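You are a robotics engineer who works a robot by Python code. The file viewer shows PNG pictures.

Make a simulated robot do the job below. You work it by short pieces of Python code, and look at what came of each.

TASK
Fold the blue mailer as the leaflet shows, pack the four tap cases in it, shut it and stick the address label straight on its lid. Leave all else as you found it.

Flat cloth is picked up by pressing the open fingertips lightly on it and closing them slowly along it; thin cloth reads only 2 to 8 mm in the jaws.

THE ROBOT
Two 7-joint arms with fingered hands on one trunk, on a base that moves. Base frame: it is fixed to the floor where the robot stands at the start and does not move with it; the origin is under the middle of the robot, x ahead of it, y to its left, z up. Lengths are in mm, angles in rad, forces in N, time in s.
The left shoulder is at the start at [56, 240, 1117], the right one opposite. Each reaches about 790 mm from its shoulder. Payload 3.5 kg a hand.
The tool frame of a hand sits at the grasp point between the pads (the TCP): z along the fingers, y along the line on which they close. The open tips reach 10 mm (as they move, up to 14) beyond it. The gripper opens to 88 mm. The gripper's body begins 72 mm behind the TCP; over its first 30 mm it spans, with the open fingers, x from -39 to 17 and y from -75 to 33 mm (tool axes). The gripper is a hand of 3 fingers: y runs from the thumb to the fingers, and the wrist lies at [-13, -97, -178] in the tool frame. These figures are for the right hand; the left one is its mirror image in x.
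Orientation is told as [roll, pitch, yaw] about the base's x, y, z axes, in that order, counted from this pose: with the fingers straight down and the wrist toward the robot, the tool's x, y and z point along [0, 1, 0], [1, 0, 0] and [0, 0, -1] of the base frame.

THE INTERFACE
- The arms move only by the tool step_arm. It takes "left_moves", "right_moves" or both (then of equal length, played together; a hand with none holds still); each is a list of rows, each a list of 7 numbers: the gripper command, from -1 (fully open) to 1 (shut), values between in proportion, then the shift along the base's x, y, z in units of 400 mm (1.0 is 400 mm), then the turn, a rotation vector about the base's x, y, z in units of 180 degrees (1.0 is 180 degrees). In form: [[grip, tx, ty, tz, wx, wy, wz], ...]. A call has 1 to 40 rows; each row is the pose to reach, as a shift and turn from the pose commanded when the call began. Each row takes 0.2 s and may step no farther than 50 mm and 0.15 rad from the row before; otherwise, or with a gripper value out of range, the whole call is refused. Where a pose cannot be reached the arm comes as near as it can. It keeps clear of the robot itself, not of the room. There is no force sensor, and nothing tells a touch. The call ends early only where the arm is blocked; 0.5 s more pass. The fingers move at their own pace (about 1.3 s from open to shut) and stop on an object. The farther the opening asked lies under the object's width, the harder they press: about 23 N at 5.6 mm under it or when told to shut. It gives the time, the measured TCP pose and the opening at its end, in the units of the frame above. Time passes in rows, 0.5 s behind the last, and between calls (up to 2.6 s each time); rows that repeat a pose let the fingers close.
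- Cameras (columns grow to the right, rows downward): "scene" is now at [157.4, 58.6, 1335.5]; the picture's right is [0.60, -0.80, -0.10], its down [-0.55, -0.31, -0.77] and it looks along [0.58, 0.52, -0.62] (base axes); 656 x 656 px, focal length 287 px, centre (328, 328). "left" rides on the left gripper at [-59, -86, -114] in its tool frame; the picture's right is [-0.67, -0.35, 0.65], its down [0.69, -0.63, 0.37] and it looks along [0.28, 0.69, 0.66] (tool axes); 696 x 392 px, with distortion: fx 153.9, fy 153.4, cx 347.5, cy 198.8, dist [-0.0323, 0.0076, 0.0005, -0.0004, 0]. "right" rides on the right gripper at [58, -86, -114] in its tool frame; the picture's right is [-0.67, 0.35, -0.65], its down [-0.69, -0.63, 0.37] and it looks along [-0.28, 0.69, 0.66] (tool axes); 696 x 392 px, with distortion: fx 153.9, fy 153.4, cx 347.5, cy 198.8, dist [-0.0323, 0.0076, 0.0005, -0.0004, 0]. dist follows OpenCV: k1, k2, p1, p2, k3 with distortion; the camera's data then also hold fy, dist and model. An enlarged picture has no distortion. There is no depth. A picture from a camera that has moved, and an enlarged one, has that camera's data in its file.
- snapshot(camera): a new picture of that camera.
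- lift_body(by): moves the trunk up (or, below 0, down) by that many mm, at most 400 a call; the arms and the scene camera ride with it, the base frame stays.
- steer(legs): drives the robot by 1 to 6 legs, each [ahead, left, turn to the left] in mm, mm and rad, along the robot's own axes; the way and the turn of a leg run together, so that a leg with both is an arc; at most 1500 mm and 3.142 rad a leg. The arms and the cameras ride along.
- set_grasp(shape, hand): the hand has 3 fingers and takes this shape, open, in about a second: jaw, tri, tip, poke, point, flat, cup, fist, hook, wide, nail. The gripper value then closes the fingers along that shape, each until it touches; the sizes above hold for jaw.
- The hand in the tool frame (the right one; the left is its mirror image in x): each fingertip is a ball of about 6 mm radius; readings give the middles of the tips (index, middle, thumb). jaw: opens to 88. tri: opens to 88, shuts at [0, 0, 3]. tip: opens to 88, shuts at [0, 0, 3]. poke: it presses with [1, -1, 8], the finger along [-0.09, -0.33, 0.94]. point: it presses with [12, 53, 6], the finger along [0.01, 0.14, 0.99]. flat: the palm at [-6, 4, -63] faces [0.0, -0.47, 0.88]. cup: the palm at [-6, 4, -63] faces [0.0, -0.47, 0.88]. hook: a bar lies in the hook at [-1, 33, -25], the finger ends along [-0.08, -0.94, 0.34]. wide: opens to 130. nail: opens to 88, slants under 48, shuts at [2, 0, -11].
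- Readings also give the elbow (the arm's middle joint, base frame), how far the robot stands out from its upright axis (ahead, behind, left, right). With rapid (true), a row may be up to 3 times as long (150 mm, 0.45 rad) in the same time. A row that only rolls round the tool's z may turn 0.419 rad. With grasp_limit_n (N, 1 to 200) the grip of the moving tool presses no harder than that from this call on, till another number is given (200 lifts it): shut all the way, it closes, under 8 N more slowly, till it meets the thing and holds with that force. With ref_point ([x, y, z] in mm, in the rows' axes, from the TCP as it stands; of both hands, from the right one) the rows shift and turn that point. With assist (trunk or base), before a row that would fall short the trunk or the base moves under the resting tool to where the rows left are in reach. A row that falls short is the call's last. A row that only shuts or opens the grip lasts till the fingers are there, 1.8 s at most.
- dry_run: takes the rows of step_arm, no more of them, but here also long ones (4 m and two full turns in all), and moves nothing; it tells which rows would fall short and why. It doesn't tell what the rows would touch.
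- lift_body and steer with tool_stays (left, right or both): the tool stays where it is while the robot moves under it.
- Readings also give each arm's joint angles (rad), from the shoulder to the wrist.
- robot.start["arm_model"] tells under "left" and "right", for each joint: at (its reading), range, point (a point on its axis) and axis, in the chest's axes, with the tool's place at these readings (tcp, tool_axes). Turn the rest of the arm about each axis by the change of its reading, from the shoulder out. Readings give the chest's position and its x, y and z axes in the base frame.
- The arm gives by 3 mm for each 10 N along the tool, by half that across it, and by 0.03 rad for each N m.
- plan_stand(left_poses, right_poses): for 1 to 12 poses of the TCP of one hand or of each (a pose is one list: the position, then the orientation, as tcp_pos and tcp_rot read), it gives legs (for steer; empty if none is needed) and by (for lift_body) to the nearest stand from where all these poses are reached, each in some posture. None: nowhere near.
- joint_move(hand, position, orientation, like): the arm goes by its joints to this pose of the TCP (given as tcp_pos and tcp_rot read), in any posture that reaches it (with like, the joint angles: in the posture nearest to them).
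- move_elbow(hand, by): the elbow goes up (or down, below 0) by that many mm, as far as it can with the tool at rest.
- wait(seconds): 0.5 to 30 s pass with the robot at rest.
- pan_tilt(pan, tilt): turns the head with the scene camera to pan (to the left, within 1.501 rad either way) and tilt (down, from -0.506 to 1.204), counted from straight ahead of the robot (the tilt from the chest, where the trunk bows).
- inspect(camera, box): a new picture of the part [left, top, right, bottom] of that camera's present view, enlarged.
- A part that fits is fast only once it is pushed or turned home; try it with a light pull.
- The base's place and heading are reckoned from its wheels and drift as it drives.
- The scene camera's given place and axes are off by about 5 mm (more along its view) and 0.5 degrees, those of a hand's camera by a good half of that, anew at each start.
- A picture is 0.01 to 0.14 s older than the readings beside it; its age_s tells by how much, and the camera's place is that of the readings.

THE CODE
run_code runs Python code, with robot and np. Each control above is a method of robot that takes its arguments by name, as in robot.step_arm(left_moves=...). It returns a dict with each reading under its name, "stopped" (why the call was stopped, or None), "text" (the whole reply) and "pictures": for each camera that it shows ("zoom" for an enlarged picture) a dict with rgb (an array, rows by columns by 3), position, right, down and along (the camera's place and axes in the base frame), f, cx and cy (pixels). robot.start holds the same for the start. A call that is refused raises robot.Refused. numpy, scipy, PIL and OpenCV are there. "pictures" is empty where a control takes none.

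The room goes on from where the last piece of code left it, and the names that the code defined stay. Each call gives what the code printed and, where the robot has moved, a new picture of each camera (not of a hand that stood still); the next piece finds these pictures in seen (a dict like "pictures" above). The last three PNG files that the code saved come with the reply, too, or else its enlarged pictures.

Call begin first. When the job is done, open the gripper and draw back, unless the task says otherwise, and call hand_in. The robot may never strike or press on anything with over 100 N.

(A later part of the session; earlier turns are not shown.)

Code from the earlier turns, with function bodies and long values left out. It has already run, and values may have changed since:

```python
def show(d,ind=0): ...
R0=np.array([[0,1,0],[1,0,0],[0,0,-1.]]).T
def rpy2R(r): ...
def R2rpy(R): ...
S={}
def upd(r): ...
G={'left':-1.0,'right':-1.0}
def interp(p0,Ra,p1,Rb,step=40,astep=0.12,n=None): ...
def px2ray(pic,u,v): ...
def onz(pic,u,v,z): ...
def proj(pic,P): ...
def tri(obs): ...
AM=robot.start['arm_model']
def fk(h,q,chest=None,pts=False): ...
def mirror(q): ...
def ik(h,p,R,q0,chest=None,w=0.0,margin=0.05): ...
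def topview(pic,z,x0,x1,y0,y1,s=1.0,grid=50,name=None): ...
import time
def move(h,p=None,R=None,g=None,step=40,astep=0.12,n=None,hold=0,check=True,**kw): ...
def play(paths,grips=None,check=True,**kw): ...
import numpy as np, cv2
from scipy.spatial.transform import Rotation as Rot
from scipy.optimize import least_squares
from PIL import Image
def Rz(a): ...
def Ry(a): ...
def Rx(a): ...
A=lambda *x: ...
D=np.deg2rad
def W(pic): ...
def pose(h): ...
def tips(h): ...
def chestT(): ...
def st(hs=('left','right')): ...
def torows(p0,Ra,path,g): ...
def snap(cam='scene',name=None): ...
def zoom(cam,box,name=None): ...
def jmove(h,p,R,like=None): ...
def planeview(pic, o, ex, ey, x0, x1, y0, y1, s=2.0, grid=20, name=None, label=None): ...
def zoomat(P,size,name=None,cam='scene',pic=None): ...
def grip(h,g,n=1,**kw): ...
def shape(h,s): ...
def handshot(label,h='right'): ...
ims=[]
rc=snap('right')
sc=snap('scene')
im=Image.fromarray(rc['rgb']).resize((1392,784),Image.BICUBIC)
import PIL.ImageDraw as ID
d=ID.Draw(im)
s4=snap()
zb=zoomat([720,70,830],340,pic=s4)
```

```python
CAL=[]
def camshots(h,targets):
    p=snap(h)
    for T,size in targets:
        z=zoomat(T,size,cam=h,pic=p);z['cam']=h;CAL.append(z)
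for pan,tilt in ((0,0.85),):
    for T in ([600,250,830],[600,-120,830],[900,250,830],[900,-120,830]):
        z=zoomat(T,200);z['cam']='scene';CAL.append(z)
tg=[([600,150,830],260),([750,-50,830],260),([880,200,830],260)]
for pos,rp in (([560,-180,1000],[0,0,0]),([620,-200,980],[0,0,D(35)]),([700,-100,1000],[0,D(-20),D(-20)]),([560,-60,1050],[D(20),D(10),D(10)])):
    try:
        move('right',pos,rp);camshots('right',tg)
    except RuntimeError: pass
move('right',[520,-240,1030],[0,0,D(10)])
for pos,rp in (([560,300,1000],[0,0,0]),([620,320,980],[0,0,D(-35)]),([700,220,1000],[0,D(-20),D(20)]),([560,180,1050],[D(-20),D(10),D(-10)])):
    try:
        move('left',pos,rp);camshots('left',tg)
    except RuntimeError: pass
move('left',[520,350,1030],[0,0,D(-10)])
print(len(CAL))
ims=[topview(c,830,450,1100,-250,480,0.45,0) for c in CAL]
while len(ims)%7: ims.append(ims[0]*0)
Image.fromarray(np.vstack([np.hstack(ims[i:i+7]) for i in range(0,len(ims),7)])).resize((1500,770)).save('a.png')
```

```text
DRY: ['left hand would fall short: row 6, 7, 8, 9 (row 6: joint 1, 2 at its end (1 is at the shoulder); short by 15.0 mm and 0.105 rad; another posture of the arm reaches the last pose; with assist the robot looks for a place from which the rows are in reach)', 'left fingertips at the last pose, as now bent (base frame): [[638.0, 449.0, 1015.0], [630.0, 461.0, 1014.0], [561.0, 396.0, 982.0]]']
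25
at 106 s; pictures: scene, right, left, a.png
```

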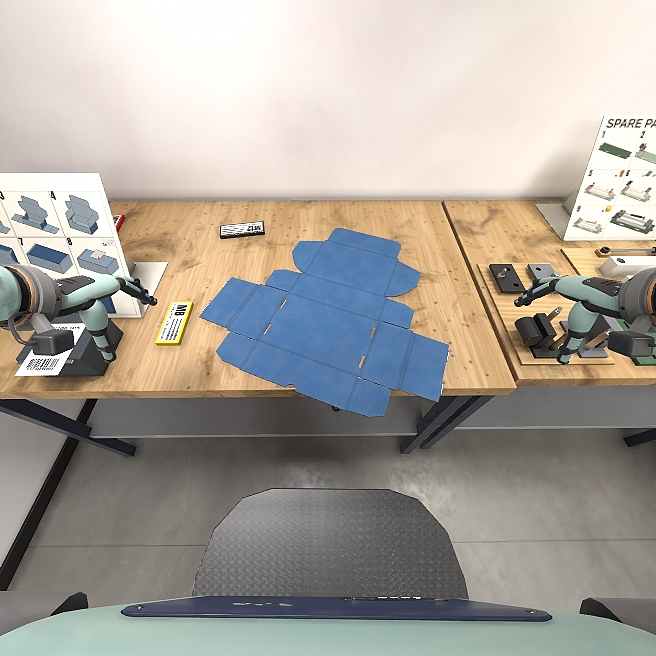

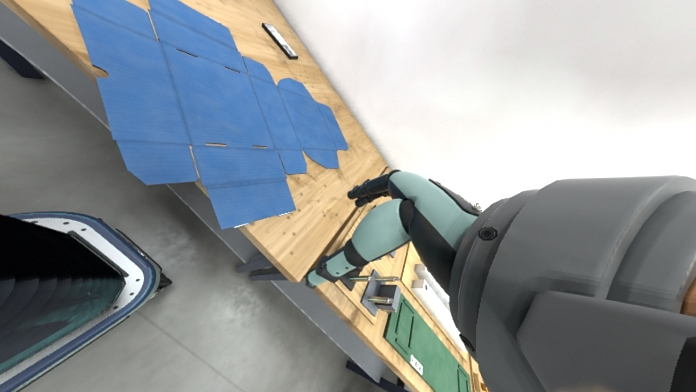

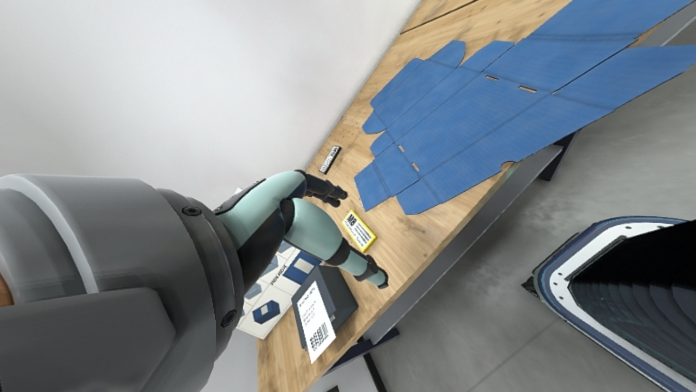

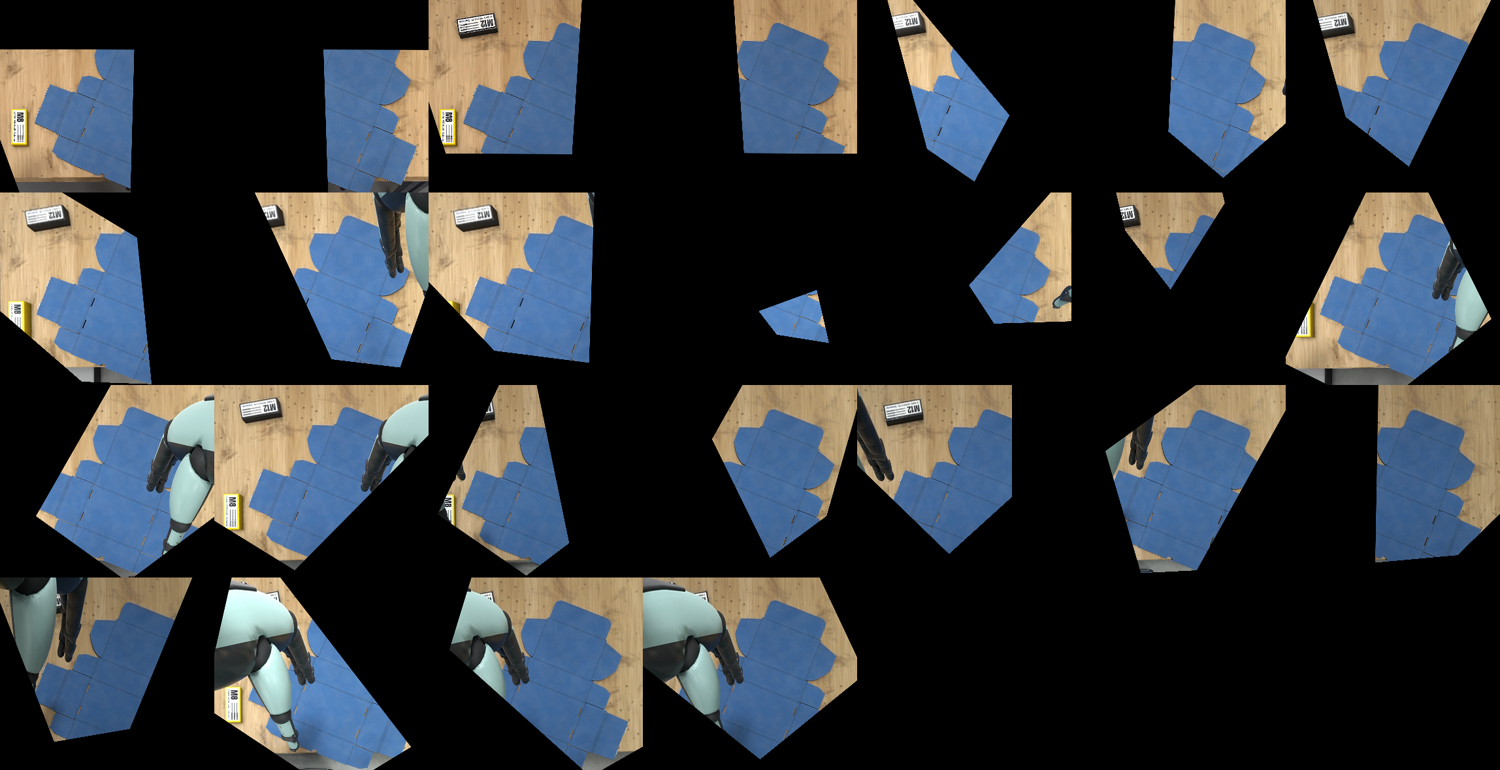

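```python
X0,X1,Y0,Y1,SS=480,1080,-240,380,1.5
def rect(c): 
    im=topview(c,830,X0,X1,Y0,Y1,SS,0).astype(np.float32)
    return im
def feat(im):
    g=(im[...,0]+im[...,1]*0.5)/(im.sum(2)*0.0+1)
    return cv2.GaussianBlur(g,(0,0),1.5)
ref=rect(zb);fr=feat(ref)
mask=np.zeros(fr.shape,np.uint8);mask[25:-75,25:-25]=255
mask[:int((X1-940)*SS),:int((Y1-220)*SS)]=0
pts=cv2.goodFeaturesToTrack(fr,120,0.004,18,mask=mask,blockSize=11)[:,0]
obs=[];hw=16;sr=26
for ci,c in enumerate(CAL):
    im=rect(c);f=feat(im);valid=im.sum(2)>0
    for j,(u,v) in enumerate(pts):
        u=int(u);v=int(v)
        if min(u,v)<hw+sr or v+hw+sr>=f.shape[0] or u+hw+sr>=f.shape[1]: continue
        if not valid[v-hw-10:v+hw+10,u-hw-10:u+hw+10].all(): continue
        m=cv2.matchTemplate(f[v-hw-sr:v+hw+sr+1,u-hw-sr:u+hw+sr+1],fr[v-hw:v+hw+1,u-hw:u+hw+1],cv2.TM_CCOEFF_NORMED)
        _,mx,_,(a,b)=cv2.minMaxLoc(m)
        if mx<0.88 or min(a,b)<1 or max(a,b)>2*sr-1: continue
        da=0.5*(m[b,a-1]-m[b,a+1])/(m[b,a-1]-2*m[b,a]+m[b,a+1]);db=0.5*(m[b-1,a]-m[b+1,a])/(m[b-1,a]-2*m[b,a]+m[b+1,a])
        P=A(X1-(v+b+db-sr)/SS,Y1-(u+a+da-sr)/SS,830)
        uv=proj(c,P)[0];obs.append((ci,j,uv[0],uv[1]))
obs=np.array(obs);print(len(pts),len(obs))
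CI={'scene':0,'right':1,'left':2}
def corr(c,par):
    q=dict(c);Rc=np.stack([c['right'],c['down'],c['along']],1)
    q['position']=c['position']+Rc@par[:3];Rn=Rc@Rot.from_rotvec(par[3:]/1000).as_matrix()
    q['right'],q['down'],q['along']=Rn.T;return q
def resid(x,ret=False):
    z=x[18];P=np.zeros((len(obs),3));wt=np.zeros(len(obs));dirs=np.zeros((len(obs),3))
    for ci,c in enumerate(CAL):
        k=obs[:,0]==ci
        if not k.any(): continue
        q=corr(c,x[CI[c['cam']]*6:][:6])
        d=((obs[k,2]-q['cx'])/q['f'])[:,None]*q['right']+((obs[k,3]-q['cy'])/q.get('fy',q['f']))[:,None]*q['down']+q['along']
        P[k]=q['position']+d*((z-q['position'][2])/d[:,2])[:,None]
    M=np.zeros((len(pts),3));n=np.zeros(len(pts));j=obs[:,1].astype(int)
    np.add.at(M,j,P);np.add.at(n,j,1);M/=np.maximum(n,1)[:,None]
    r=(P-M[j])[:,:2]
    if ret: return r
    pri=np.concatenate([x[0:3]/5,x[3:6]/9,x[6:9]/2.7,x[9:12]/5,x[12:15]/2.7,x[15:18]/5])
    return np.concatenate([r.ravel()/2.5,pri])
x0=np.zeros(19);x0[18]=830
print('before',resid(x0,True).std(0))
s=least_squares(resid,x0,loss='soft_l1');print(s.x[:18].reshape(3,6).round(2),s.x[18]);r=resid(s.x,True);print('after',r.std(0),np.median(abs(r),0))
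for ci,c in enumerate(CAL):
    k=obs[:,0]==ci
    if k.any(): print(ci,c['cam'],k.sum(),np.median(r[k],0).round(1),end=' | ')
```

```text
120 911
before [3.00370425 5.27317345]
[[-3.98 -3.1   3.83  0.23 -3.78 -7.27]
 [ 0.42  0.11  0.16  0.34  0.05 -1.39]
 [-0.78 -0.19 -1.38 -1.88 -4.42 -0.3 ]] 820.165393163344
after [1.43640834 2.85044822] [0.39267767 0.58886026]
0 scene 17 [ 0.1 -0.2] | 1 scene 23 [-0.1 -0.1] | 2 scene 37 [0.  0.1] | 3 scene 49 [-0.  0.] | 4 right 17 [1.3 1.4] | 5 right 49 [-0.4  0.8] | 6 right 45 [-0.5  0.5] | 7 right 40 [ 0.2 -0.9] | 8 right 53 [ 0.3 -0.7] | 9 right 48 [ 0.2 -1. ] | 10 right 1 [ 0.3 -0.3] | 11 right 24 [ 0.7 -0.1] | 12 right 22 [-0.3 -0.8] | 13 right 59 [0.2 0.2] | 14 right 46 [0.2 0.2] | 15 right 64 [ 0.1 -0.1] | 16 left 44 [-0.   0.4] | 17 left 27 [-0.1  1.6] | 18 left 45 [-0.4  1. ] | 19 left 27 [ 0.1 -0.7] | 20 left 8 [ -1.2 -10.7] | 21 left 28 [-0.  -0.9] | 22 left 18 [-0.3  0.1] | 23 left 70 [-0.1  0.2] | 24 left 50 [ 0.2 -0. ] |
at 106 s; pictures: none, as the robot has not moved
```

```python
CPAR={k:s.x[i*6:i*6+6].copy() for k,i in CI.items()}
_W=W
def Wc(pic,cam):
    q=corr(_W(pic),CPAR[cam]);q['cam']=cam;return q
def snap(cam='scene',name=None):
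    p=Wc(robot.snapshot(camera=cam)['pictures'][cam],cam)
    if name: Image.fromarray(p['rgb']).save(name)
    return p
def zoom(cam,box,name=None):
    p=Wc(robot.inspect(camera=cam,box=[int(b) for b in box])['pictures']['zoom'],cam)
    if name: Image.fromarray(p['rgb']).save(name)
    return p
def mark(pic,P,name=None,r=6,scale=1):
    im=np.ascontiguousarray(pic['rgb'].copy())
    for Q in np.atleast_2d(P):
        u,v=proj(pic,Q)[0];d=(Q-pic['position'])@pic['along']
        cv2.circle(im,(int(u*16-8),int(v*16-8)),int(16*r*pic['f']/d),(255,0,0),1,cv2.LINE_AA,4)
    if name: Image.fromarray(im).save(name)
    return im
zbc=corr(zb,CPAR['scene'])
topview(zbc,821,420,1050,-240,460,1.6,50,'a.png')
move('left',[650,140,900],[0,0,D(-30)],g=0.3)
move('left',[650,140,850],[0,0,D(-30)],g=0.3);st(['left'])
z=zoomat([650,140,850],110);mark(z,tips('left'),'b.png')
```

```text
DRY: ['left hand would fall short: row 5, 6, 7 (row 5: joint 1, 2 at its end (1 is at the shoulder); short by 38.0 mm and 0.052 rad; another posture of the arm reaches the last pose; with assist the robot looks for a place from which the rows are in reach)', 'left fingertips at the last pose, as now bent (base frame): [[623.0, 317.0, 900.0], [627.0, 331.0, 899.0], [527.0, 343.0, 901.0]]']
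Traceback (most recent call last):
  File "code21", line 23, in <module>
    move('left',[650,140,900],[0,0,D(-30)],g=0.3)
    ~~~~^^^^^^^^^^^^^^^^^^^^^^^^^^^^^^^^^^^^^^^^^
  File "code10", line 9, in move
    return play({h:path},check=check,**kw)
  File "code10", line 22, in play
    print('DRY:',t.split('\n')[0:2]); raise RuntimeError('unreachable')
                                      ^^^^^^^^^^^^^^^^^^^^^^^^^^^^^^^^^
RuntimeError: unreachable
at 108 s; pictures: scene, a.png
```

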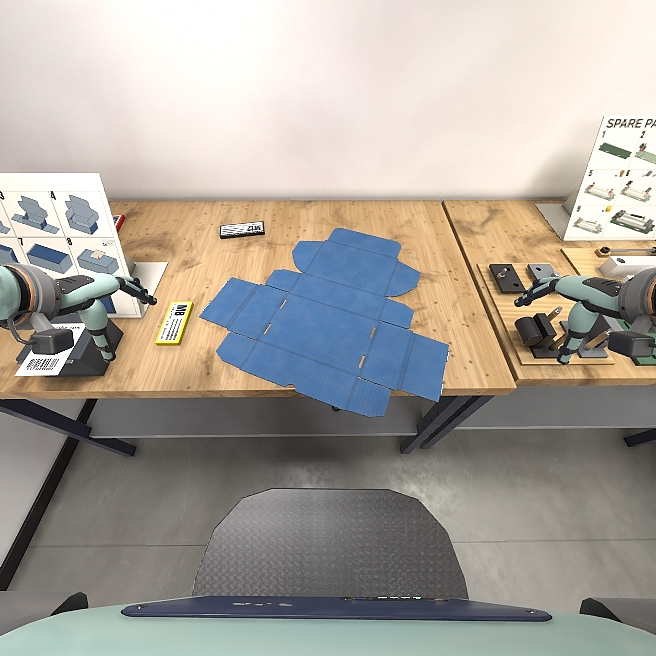

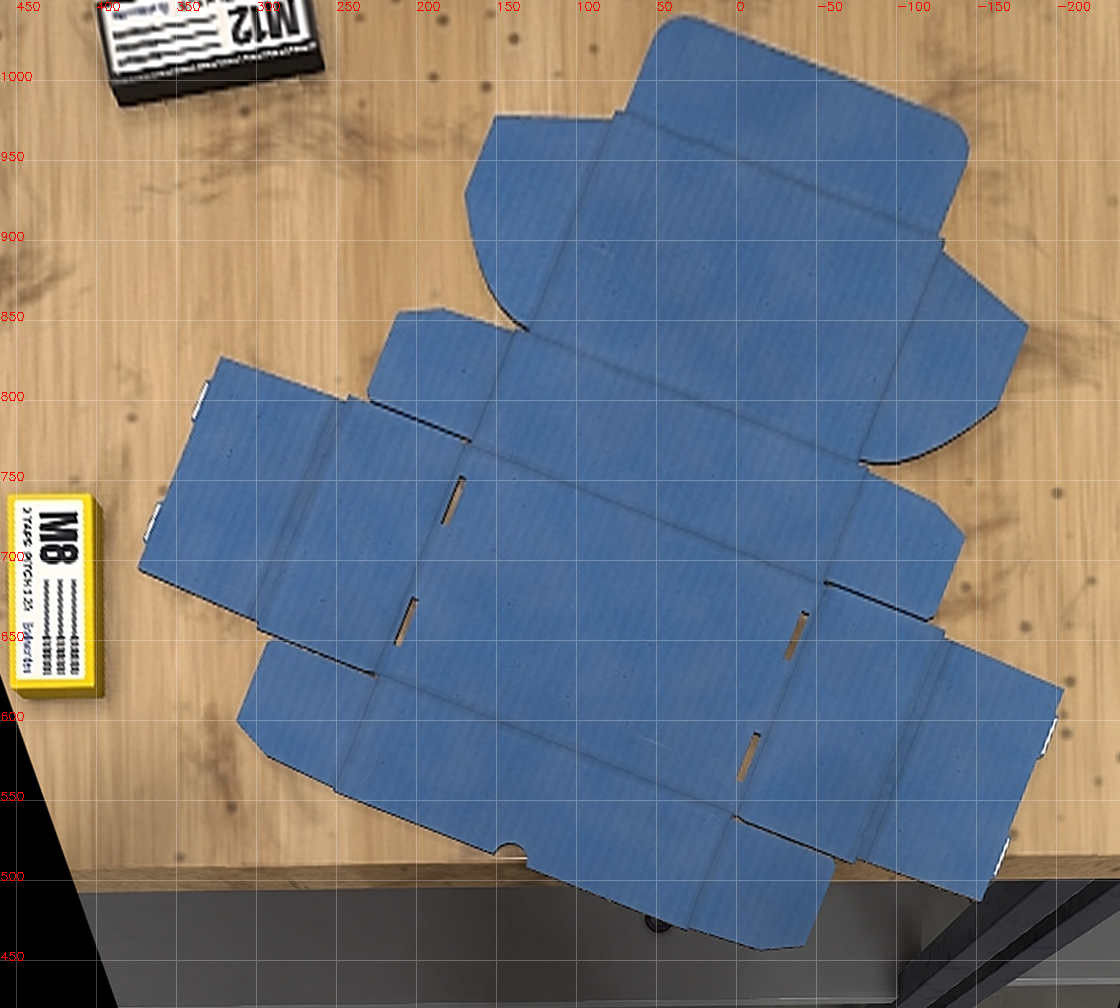

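```python
st()
def iks(h,p,R,n=30,chest=None,seed=0):
    if np.array(R).shape==(3,): R=rpy2R(R)
    rg=np.array(AM[h]['range']);rs=np.random.RandomState(seed);out=[]
    for i in range(n):
        q0=rs.uniform(rg[:,0],rg[:,1])
        q,e,ea=ik(h,np.array(p,float),R,q0,chest)
        if e<1 and ea<0.01:
            _,_,P,_=fk(h,q,chest,True);out.append((q,P[3],np.minimum(q-rg[:,0],rg[:,1]-q).min()))
    return sorted(out,key=lambda o:o[1][2])
t=time.time()
for o in iks('left',[650,140,850],[0,0,D(-30)],20): print(o[0].round(2),o[1].round(),round(o[2],2))
print(time.time()-t)
```

```text
left [ 519.   348.8 1028.2] [-0.1 -0.2 -9.9] w 87.6 jaw elb [ 234.  582. 1280.] q [-0.56  1.93  0.67  2.44  1.5  -1.02  1.29]
   tips [[566.4, 335.3, 1026.0], [570.6, 349.1, 1024.8], [470.4, 358.0, 1027.2]]
right [ 519.6 -239.6 1030.6] [0.1 0.1 9.9] w 81.6 jaw elb [ 262. -457. 1066.] q [ 0.26  1.16  0.21  2.47  1.78 -1.97  1.3 ]
   tips [[568.3, -225.8, 1028.6], [570.6, -240.0, 1027.9], [470.0, -247.6, 1029.4]]
stopped None t 105.7 base [147.  58.] -0.002 chest [ 152.   61. 1176.]
[ 0.49  0.04 -0.19  1.79  2.81  1.79  2.46] [331. 292. 902.] 0.05
[ 0.49  0.04 -0.19  1.79  2.81  1.79  2.46] [331. 292. 902.] 0.05
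[ 0.47 -0.25  0.06  1.78  0.6  -1.84  0.16] [312. 214. 907.] 0.15
[ 0.48 -0.35  0.15  1.79  0.52 -1.84  0.05] [308. 187. 915.] 0.05
[ 0.48 -0.35  0.15  1.79  0.52 -1.84  0.05] [308. 187. 915.] 0.05
[ 0.61  0.4  -0.51  1.79  0.95 -1.6   0.74] [370. 383. 939.] 0.72
[ 0.67  0.5  -0.61  1.8   0.98 -1.53  0.82] [383. 404. 958.] 0.72
[ 0.68  0.51 -0.63  1.8   0.99 -1.52  0.83] [385. 407. 961.] 0.72
[ 0.93  0.75 -1.01  1.81 -2.81  1.26 -2.78] [ 427.  447. 1037.] 0.05
[ 0.98  0.78 -1.08  1.81 -2.78  1.21 -2.72] [ 434.  450. 1051.] 0.08
[ 1.    0.79 -1.1   1.81  1.02 -1.19  1.11] [ 436.  451. 1056.] 0.7
[ 1.26  0.86 -1.46  1.82 -2.68  0.98 -2.37] [ 463.  448. 1122.] 0.19
[ 1.29  0.86 -1.49  1.82 -2.67  0.96 -2.34] [ 465.  447. 1127.] 0.19
[ 1.31  0.87 -1.52  1.82 -2.67  0.95 -2.32] [ 467.  445. 1132.] 0.2
[ 1.8   0.73 -2.18  1.81  0.67 -0.58  1.9 ] [ 498.  376. 1242.] 0.39
[ 1.85  0.69 -2.25  1.81 -2.81  0.54 -1.41] [ 499.  363. 1252.] 0.05
2.6295580863952637
at 108 s; pictures: none, as the robot has not moved
```

```python
QN=A(0.8,0.75,-0.8,1.9,1.2,-1.3,0.9)
def best(h,p,R,q0=QN):
    if np.array(R).shape==(3,): R=rpy2R(R)
    q,e,ea=ik(h,np.array(p,float),R,q0,w=1.0,margin=0.15);return q,e,ea
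q,e,ea=best('left',[620,260,990],[0,0,D(-60)]);print(q.round(2),e,ea)
jmove('left',[620,260,990],[0,0,D(-60)],like=q);st(['left'])
G['left']=0.3
move('left',[690,160,900],[0,0,D(-80)],g=0.3)
move('left',[690,160,850],[0,0,D(-80)],g=0.3);st(['left'])
z=zoomat([690,160,850],110);mark(z,tips('left'),'b.png')
```

```text
[ 0.8   1.07 -0.46  1.93  1.91 -1.5   0.2 ] 0.010797235294146982 9.54370228693197e-05
left [620.4 260.7 989.7] [  0.    0.2 -59.9] w 87.6 jaw elb [ 376.  531. 1087.] q [ 0.8   1.08 -0.46  1.95  1.91 -1.5   0.22]
   tips [[640.4, 215.7, 987.2], [653.6, 221.3, 986.0], [596.2, 303.8, 988.9]]
stopped None t 112.3 base [147.  58.] -0.002 chest [ 154.   61. 1174.]
left [690.  162.8 852.3] [  0.4   0.2 -80. ] w 29.3 jaw elb [ 440.  413. 1016.] q [ 0.91  0.58 -0.64  1.34  1.78 -1.46 -0.4 ]
   tips [[688.3, 141.1, 849.6], [702.8, 143.9, 848.7], [686.7, 184.4, 849.0]]
stopped None t 115.5 base [147.  58.] -0.002 chest [ 154.   60. 1175.]
at 116 s; pictures: scene, left, b.png
```

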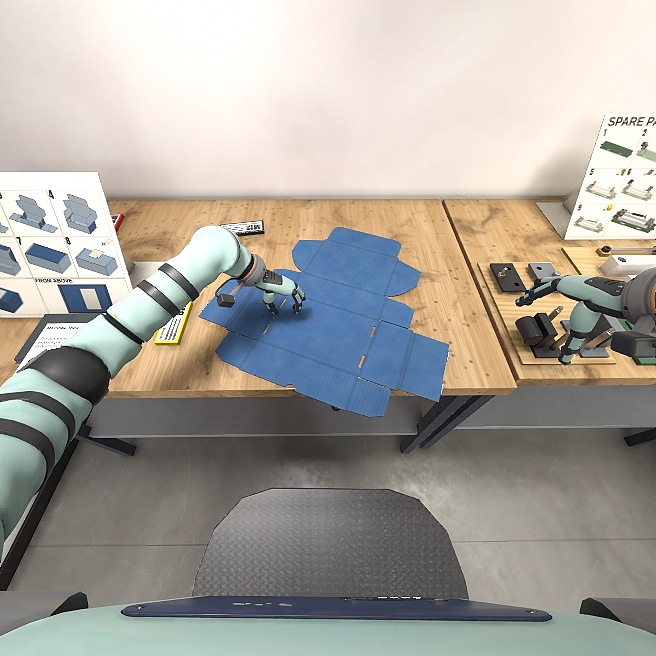

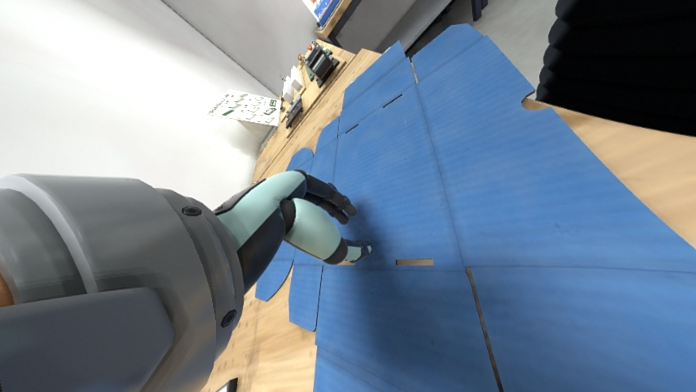

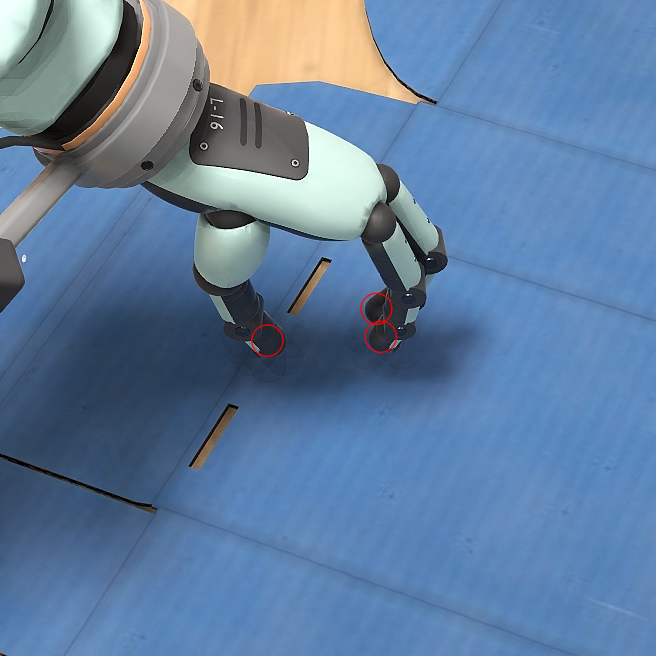

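```python
CMD={}
def sync(*hs):
    for h in (hs or('left','right')): CMD[h]=pose(h)
sync()
def toR(R): return rpy2R(R) if np.array(R).shape==(3,) else np.array(R)
def rowsfor(paths,grips,i):
    args={}
    for h,path in paths.items():
        p0,Ra=CMD[h];n=len(path)
        g=G[h] if not(grips and h in grips) else (list(grips[h])+[grips[h][-1]]*n)[i:i+40]
        args[h+'_moves']=torows(p0,Ra,path[i:i+40],g)
    return args
def play(paths,grips=None,check=True,**kw):
    n=max(len(v) for v in paths.values())
    paths={h:list(v)+[v[-1]]*(n-len(v)) for h,v in paths.items()}
    for i in range(0,n,40):
        args=rowsfor(paths,grips,i)
        if check:
            t=robot.dry_run(**args)['text']
            if 'fall short' in t:
                print('DRY:',[l for l in t.split('\n') if 'fall short' in l]); raise RuntimeError('unreachable')
        r=upd(robot.step_arm(**args,**kw))
        for h in paths:
            CMD[h]=paths[h][i:i+40][-1];G[h]=args[h+'_moves'][-1][0]
        if r['stopped']:
            print('STOPPED',r['stopped']);sync(*paths.keys());raise RuntimeError('stopped')
    return r
def line(h,p=None,R=None,step=40,astep=0.12,n=None,frm=None):
    p0,Ra=frm or CMD[h]
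    return interp(p0,Ra,p0 if p is None else np.array(p,float),Ra if R is None else toR(R),step,astep,n)
def via(h,wps,step=40,astep=0.12,frm=None):
    cur=frm or CMD[h];path=[]
    for w in wps:
        path+=line(h,w[0],w[1],w[2] if len(w)>2 else step,astep,frm=cur);cur=path[-1]
    return path
def move(h,p=None,R=None,g=None,step=40,astep=0.12,n=None,hold=0,check=True,**kw):
    if g is not None: G[h]=g
    path=line(h,p,R,step,astep,n);path+=[path[-1]]*hold
    return play({h:path},check=check,**kw)
def rel(h,d,**kw): return move(h,CMD[h][0]+np.array(d,float),**kw)
def dev(h):
    p,R=pose(h);return (p-CMD[h][0]).round(1),np.rad2deg(Rot.from_matrix(R@CMD[h][1].T).as_rotvec()).round(1)
_jm=jmove
def jmove(h,p,R,like=None):
    r=_jm(h,p,R,like);sync(h);return r
for zz in (838,835,833,831,829.5,828,826.5):
    move('left',[690,160,zz],[0,0,D(-80)],check=False)
    print(zz,dev('left'),tips('left')[:,2].round(1),S['left_fingertips'])
```

```text
838 (array([ 1. , -0.8, -0.4]), array([-0.2,  0.3, -0. ])) [835.1 834.  834.2] [[-5.4, 21.1, 2.6], [9.3, 20.8, 3.6], [0.5, -21.9, 3.4]]
835 (array([ 0.7, -0.9, -0.8]), array([-0.1,  0.1, -0. ])) [831.7 830.6 830.8] [[-5.4, 21.1, 2.6], [9.3, 20.8, 3.6], [0.5, -21.9, 3.4]]
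833 (array([ 0. , -1.3,  0.5]), array([-0.1,  0.1, -0. ])) [831.  830.7 830.1] [[-5.4, 21.1, 2.6], [9.1, 20.6, 2.8], [0.5, -21.9, 3.4]]
831 (array([-0.1, -1.2,  2.4]), array([-0.1,  0.1,  0.1])) [830.9 830.6 830. ] [[-5.4, 21.1, 2.6], [9.1, 20.6, 2.8], [0.5, -21.9, 3.4]]
829.5 (array([-0.1, -1.2,  3.8]), array([-0. ,  0.2,  0.1])) [830.7 830.5 829.9] [[-5.4, 21.1, 2.6], [9.1, 20.6, 2.8], [0.5, -21.9, 3.4]]
828 (array([-0.1, -1.5,  5.2]), array([-0. ,  0.2,  0.1])) [830.6 830.  831.1] [[-5.4, 21.1, 2.6], [10.1, 21.7, 3.2], [0.5, -22.5, 2.1]]
826.5 (array([-0.1, -1.6,  6.6]), array([-0. ,  0.1,  0.2])) [830.5 830.  831.7] [[-5.4, 21.1, 2.6], [8.6, 22.8, 3.1], [-0.2, -22.8, 1.4]]
at 123 s; pictures: scene, left
```

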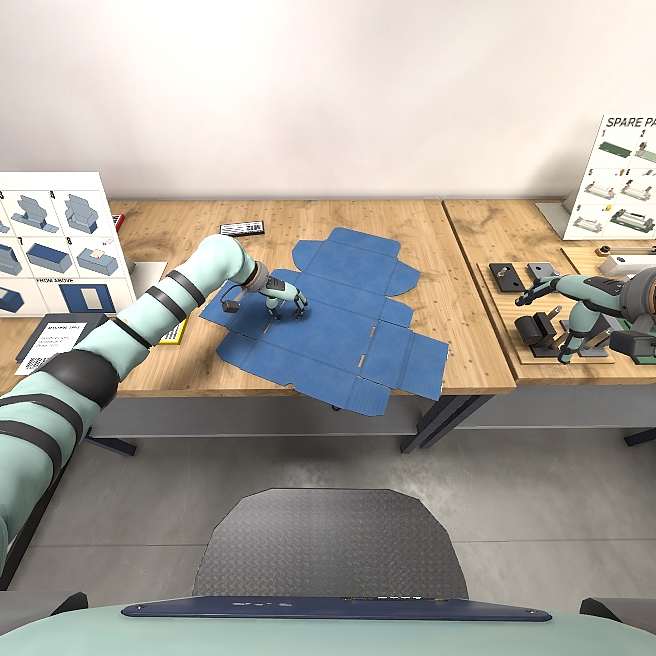

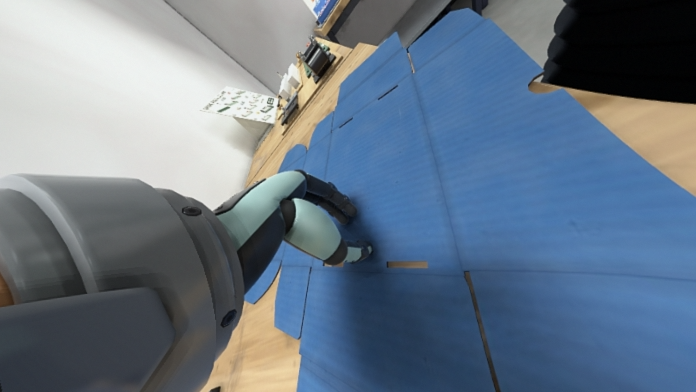

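```python
move('left',[690,160,831],check=False)
move('right',[600,-60,960],[0,0,D(55)],g=0.3)
move('right',[630,7,845],[0,0,D(55)],g=0.3);sync('right')
for zz in (836,833.5,831):
    move('right',[630,7,zz],[0,0,D(55)],check=False);print(zz,dev('right'),tips('right')[:,2].round(1))
c0=A(656.9,84.5,0);c1=A(572,65,0);ang=D(21.5)
def rigid(h,c0,c1,ang,n):
    p,R=CMD[h];return [(c0+(c1-c0)*i/n+Rz(ang*i/n)@(p-c0),Rz(ang*i/n)@R) for i in range(1,n+1)]
play({h:rigid(h,c0,c1,ang,16) for h in('left','right')});print(dev('left'),dev('right'))
st()
zb=zoomat([650,70,823],380);topview(zb,823,380,980,-250,420,1.6,50,'a.png')
```

```text
836 (array([ 0.7,  0.6, -0.3]), array([0.2, 0.2, 0.2])) [832.1 832.9 834.2]
833.5 (array([-0. ,  0.7, -0.1]), array([0.2, 0.3, 0.2])) [829.8 830.5 831.9]
831 (array([-0.4,  0.5,  2.1]), array([0.3, 0.1, 0.1])) [829.6 830.3 831.5]
(array([-0.5,  1.3,  2.2]), array([ 0.1, -0.2, -0.2])) (array([0.8, 0.6, 2.4]), array([-0. ,  0.1,  0.3]))
left [574.6 148.7 833.2] [  0.2  -0.1 -58.7] w 32.2 jaw elb [357. 460. 967.] q [ 0.58  0.69 -0.68  1.97  1.26 -1.36  0.33]
   tips [[580.9, 129.0, 830.6], [593.2, 135.3, 830.6], [562.2, 167.9, 830.2]]
right [576.2 -16.4 833.4] [ 0.1  0.1 76.8] w 30.9 jaw elb [ 351. -286.  934.] q [ 0.53  0.46 -0.47  1.84  1.5  -1.67 -0.06]
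   tips [[574.9, 5.5, 830.2], [590.0, 1.9, 830.3], [570.6, -38.7, 830.3]]
stopped None t 135.5 base [147.  58.] -0.002 chest [ 154.   61. 1175.]
at 136 s; pictures: scene, right, left, a.png
```

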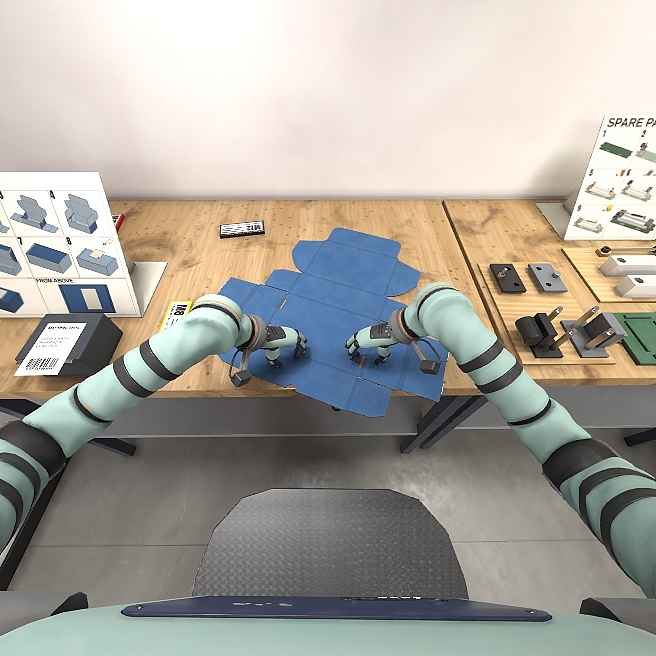

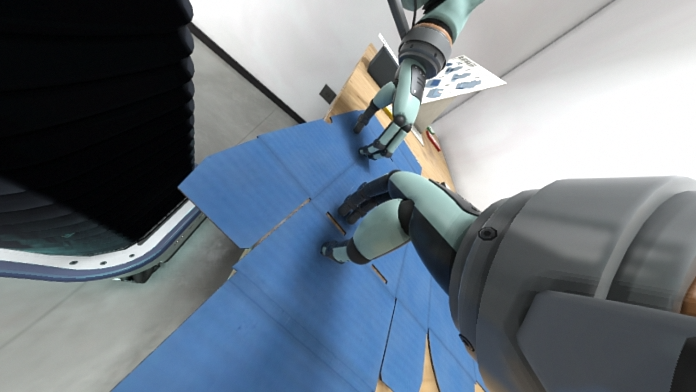

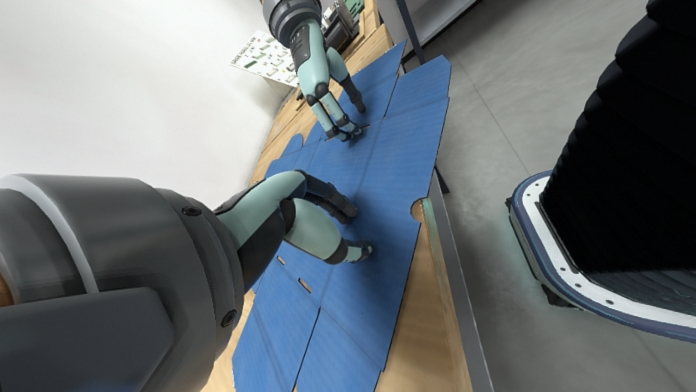

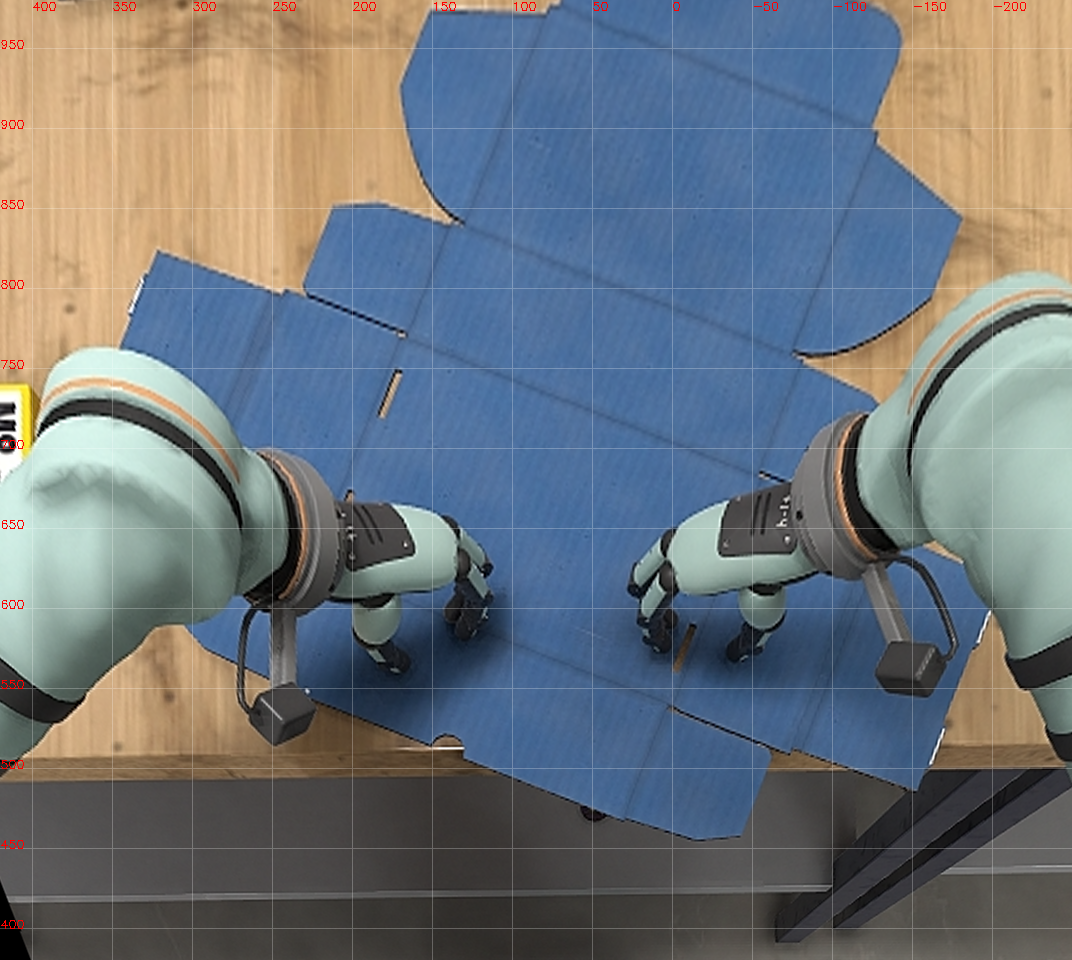

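```python
play({h:line(h,CMD[h][0]+A(0,0,30)) for h in('left','right')})
G['left']=G['right']=-1
play({'left':line('left',[692,175,850],[0,0,D(-75)],n=7),'right':line('right',[624,-8,850],[0,0,D(45)],n=7)})
sync()
for zz in (836,832,829):
    play({'left':line('left',[692,175,zz],[0,0,D(-75)]),'right':line('right',[624,-8,zz],[0,0,D(45)])},check=False)
    print(zz,dev('left'),tips('left')[:,2].round(1),dev('right'),tips('right')[:,2].round(1))
f=0.3
play({h:rigid(h,c0,c0+(c1-c0)*f,ang*f,6) for h in('left','right')});print(dev('left'),dev('right'))
st()
zb=zoomat([650,70,823],380);topview(zb,823,380,980,-250,420,1.6,50,'a.png')
```

```text
836 (array([ 0. ,  1.9, -0.3]), array([0.2, 0. , 0.1])) [832.9 832.3 835.3] (array([ 0.1,  0.6, -0.3]), array([0.2, 0.1, 0. ])) [832.8 831.4 834.4]
832 (array([-1.6,  1.5,  1.8]), array([ 0. , -0.2, -0.1])) [831.1 830.5 833.2] (array([ 0.8, -0.5, -0.8]), array([ 0.4, -0.2,  0. ])) [828.5 828.8 829.5]
829 (array([-1.1,  1.2,  2.5]), array([-0.4, -0.3,  0.1])) [829.2 828.6 830.5] (array([-0.3,  0.2,  2. ]), array([ 0.4, -0.4, -0.1])) [828.5 828.9 829.1]
(array([1.1, 0.6, 2. ]), array([-0.6, -0.6,  0.1])) (array([0.1, 2.4, 2. ]), array([ 0.7, -0.5,  0. ]))
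left [657.3 173.1 831. ] [  0.3  -0.8 -68.4] w 81.2 jaw elb [400. 441. 990.] q [ 0.74  0.65 -0.63  1.58  1.57 -1.32 -0.16]
   tips [[670.3, 127.0, 828.9], [683.4, 129.0, 828.5], [638.8, 220.0, 829.7]]
right [609.3 -14.5 831. ] [ 0.  -0.9 51.5] w 86.4 jaw elb [ 340. -274.  921.] q [ 0.5   0.4  -0.46  1.86  1.14 -1.57  0.3 ]
   tips [[635.7, 25.9, 828.9], [649.1, 20.0, 828.9], [576.2, -53.0, 829.0]]
stopped None t 143.0 base [147.  58.] -0.002 chest [ 156.   61. 1174.]
at 143 s; pictures: scene, right, left, a.png
```

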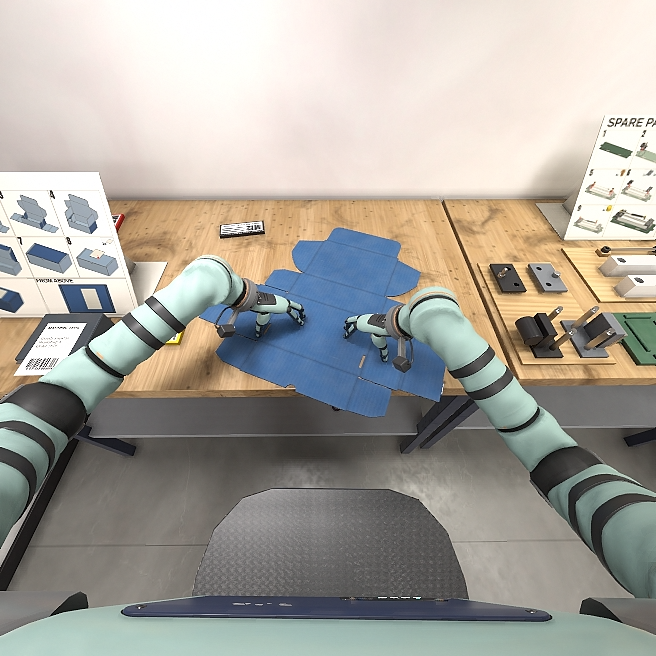

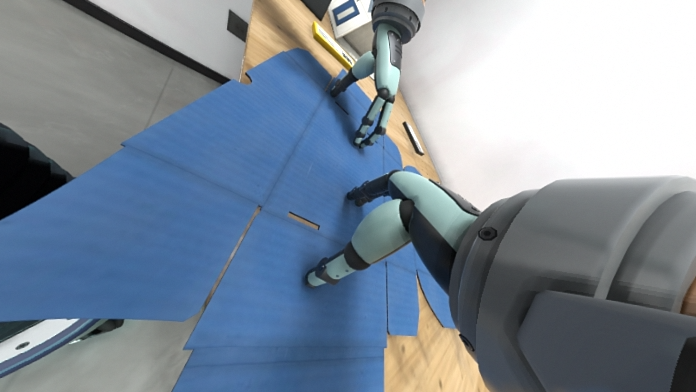

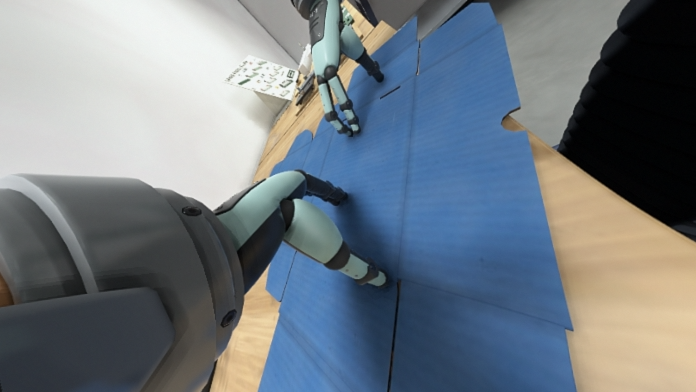

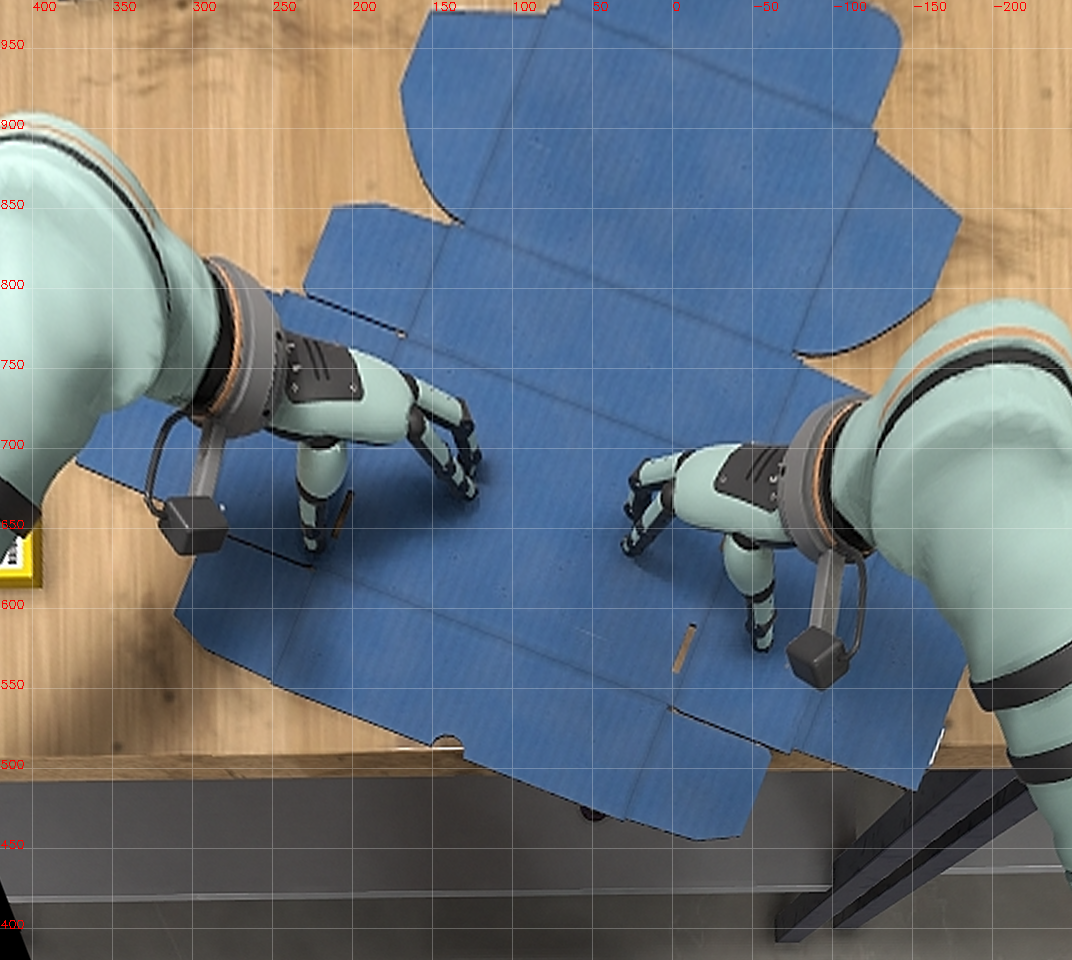

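```python
BF={'c':A(656.9,84.5,823),'yaw':D(-21.5)}
def B(a,b,z=0): return BF['c']+Rz(BF['yaw'])@A(a,b,z)
def toB(P): return (np.array(P)-BF['c'])@Rz(BF['yaw'])
def HR(yaw,pitch=0,roll=0,rel=True):
    # hand heading yaw (deg, relative to blank), pitch<0: fingers swing forward; roll about the heading
    return Rz(D(yaw)+(BF['yaw'] if rel else 0))@Ry(D(pitch))@Rx(D(roll))@R0
def tipT(h,i): return np.array(S[h+'_fingertips'][i],float)
play({h:line(h,CMD[h][0]+A(0,0,40)) for h in('left','right')})
G['left']=0.2
play({'left':line('left',B(25,45,25),HR(-50),n=7),'right':line('right',[540,-60,920],HR(41,-15),n=7)})
shape('right','nail');grip('right',0.0,2)
sync()
move('left',B(25,45,11),HR(-50),check=False);move('left',B(25,45,7),HR(-50),check=False);print(dev('left'))
tt=tipT('right',2);print(S['right_fingertips'])
Rr=HR(38,-20)
move('right',B(-78.5-100,-110,40)-Rr@tt,Rr)
move('right',B(-78.5-95,-110,-12)-Rr@tt,Rr)
st();print(toB(tips('right')).round(1))
z=zoomat(B(-150,-100,0),130);mark(z,tips('right'),'a.png')
```

```text
(array([-0.4, -1.3,  2.7]), array([-0.1, -0. ,  0.2]))
[[0.5, 27.3, -11.2], [-7.7, -3.0, -38.5], [0.2, -27.6, -11.8]]
left [696.  116.2 833.1] [ -0.    0.1 -71.4] w 34.9 jaw elb [441. 379. 999.] q [ 0.92  0.47 -0.68  1.3   1.57 -1.34 -0.24]
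   tips [[699.5, 91.7, 829.6], [713.0, 96.6, 830.1], [687.4, 138.3, 829.7]]
right [485.   53.3 809.5] [  0.3 -20.3  16.7] w 44.4 nail elb [ 191. -240.  875.] q [ 0.06  0.28 -0.95  2.18 -0.16 -1.36  1.15]
   tips [[506.9, 59.6, 829.4], [471.8, 41.1, 844.5], [456.2, 44.8, 811.0]]
stopped None t 156.3 base [147.  58.] -0.002 chest [ 152.   61. 1174.]
[[-130.4  -78.1    6.4]
 [-156.3 -108.2   21.5]
 [-172.2 -110.5  -12. ]]
at 156 s; pictures: scene, right, left, a.png
```

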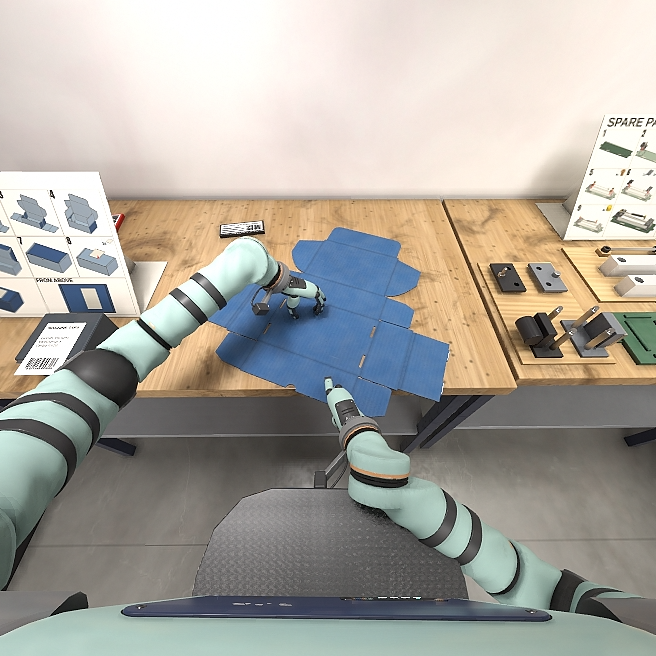

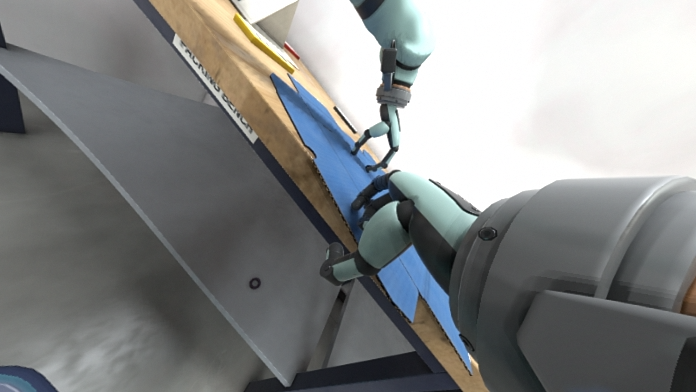

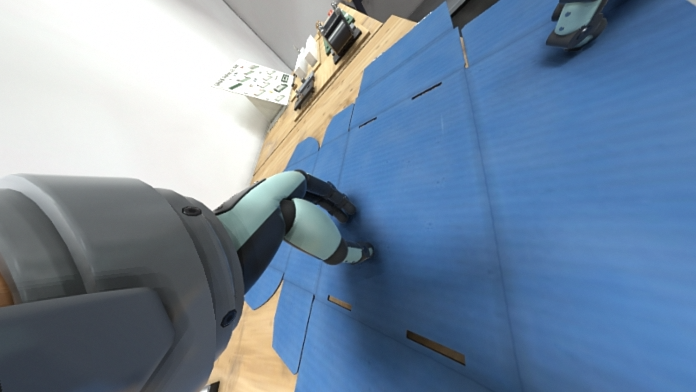

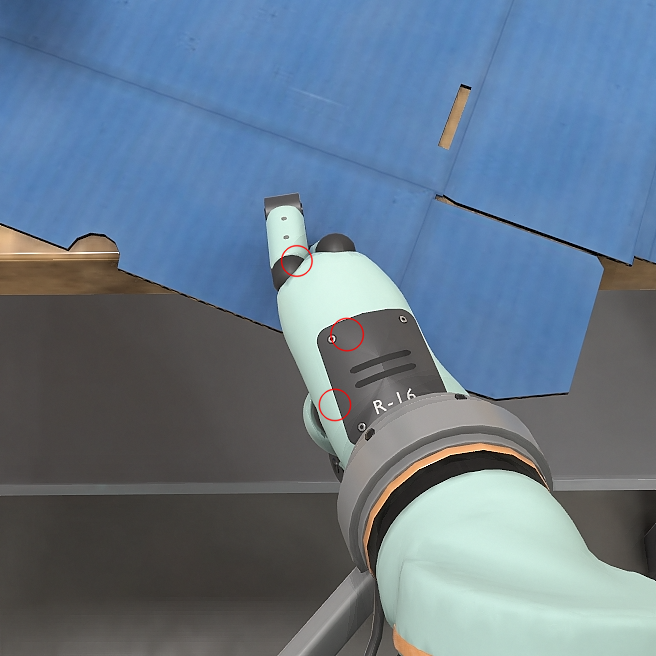

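```python
def arc(C,u0,n0,angs,r,d,Rf,tt):
    path=[]
    for t in angs:
        th=D(t);u=u0*np.cos(th)+n0*np.sin(th);n=-u0*np.sin(th)+n0*np.cos(th)
        rr=r(t) if callable(r) else r;dd=d(t) if callable(d) else d
        R=Rf(t) if callable(Rf) else Rf
        path.append((C+rr*u-dd*n-R@tt,R))
    return path
def ax(i): return Rz(BF['yaw'])[:,i]
UP=A(0,0,1)
move('right',B(-78.5-67,-103,-10)-Rr@tt,Rr,step=10)
play({'right':arc(B(-78.5,-103,0),-ax(0),UP,range(0,61,6),67,8,Rr,tt)})
print(dev('right'),dev('left'));print(toB(tips('right')).round(1))
z=zoomat(B(-80,0,20),220,'a.png')
```

```text
(array([ 0. , -1.2,  0.4]), array([ 0.4, -0.1,  0.2])) (array([ 1.3, -2.6,  6.4]), array([ 0.3, -0.1, -0. ]))
[[ -76.7  -71.4   71.5]
 [-102.5 -102.    87.8]
 [-118.5 -104.7   55. ]]
at 160 s; pictures: scene, right, a.png
```

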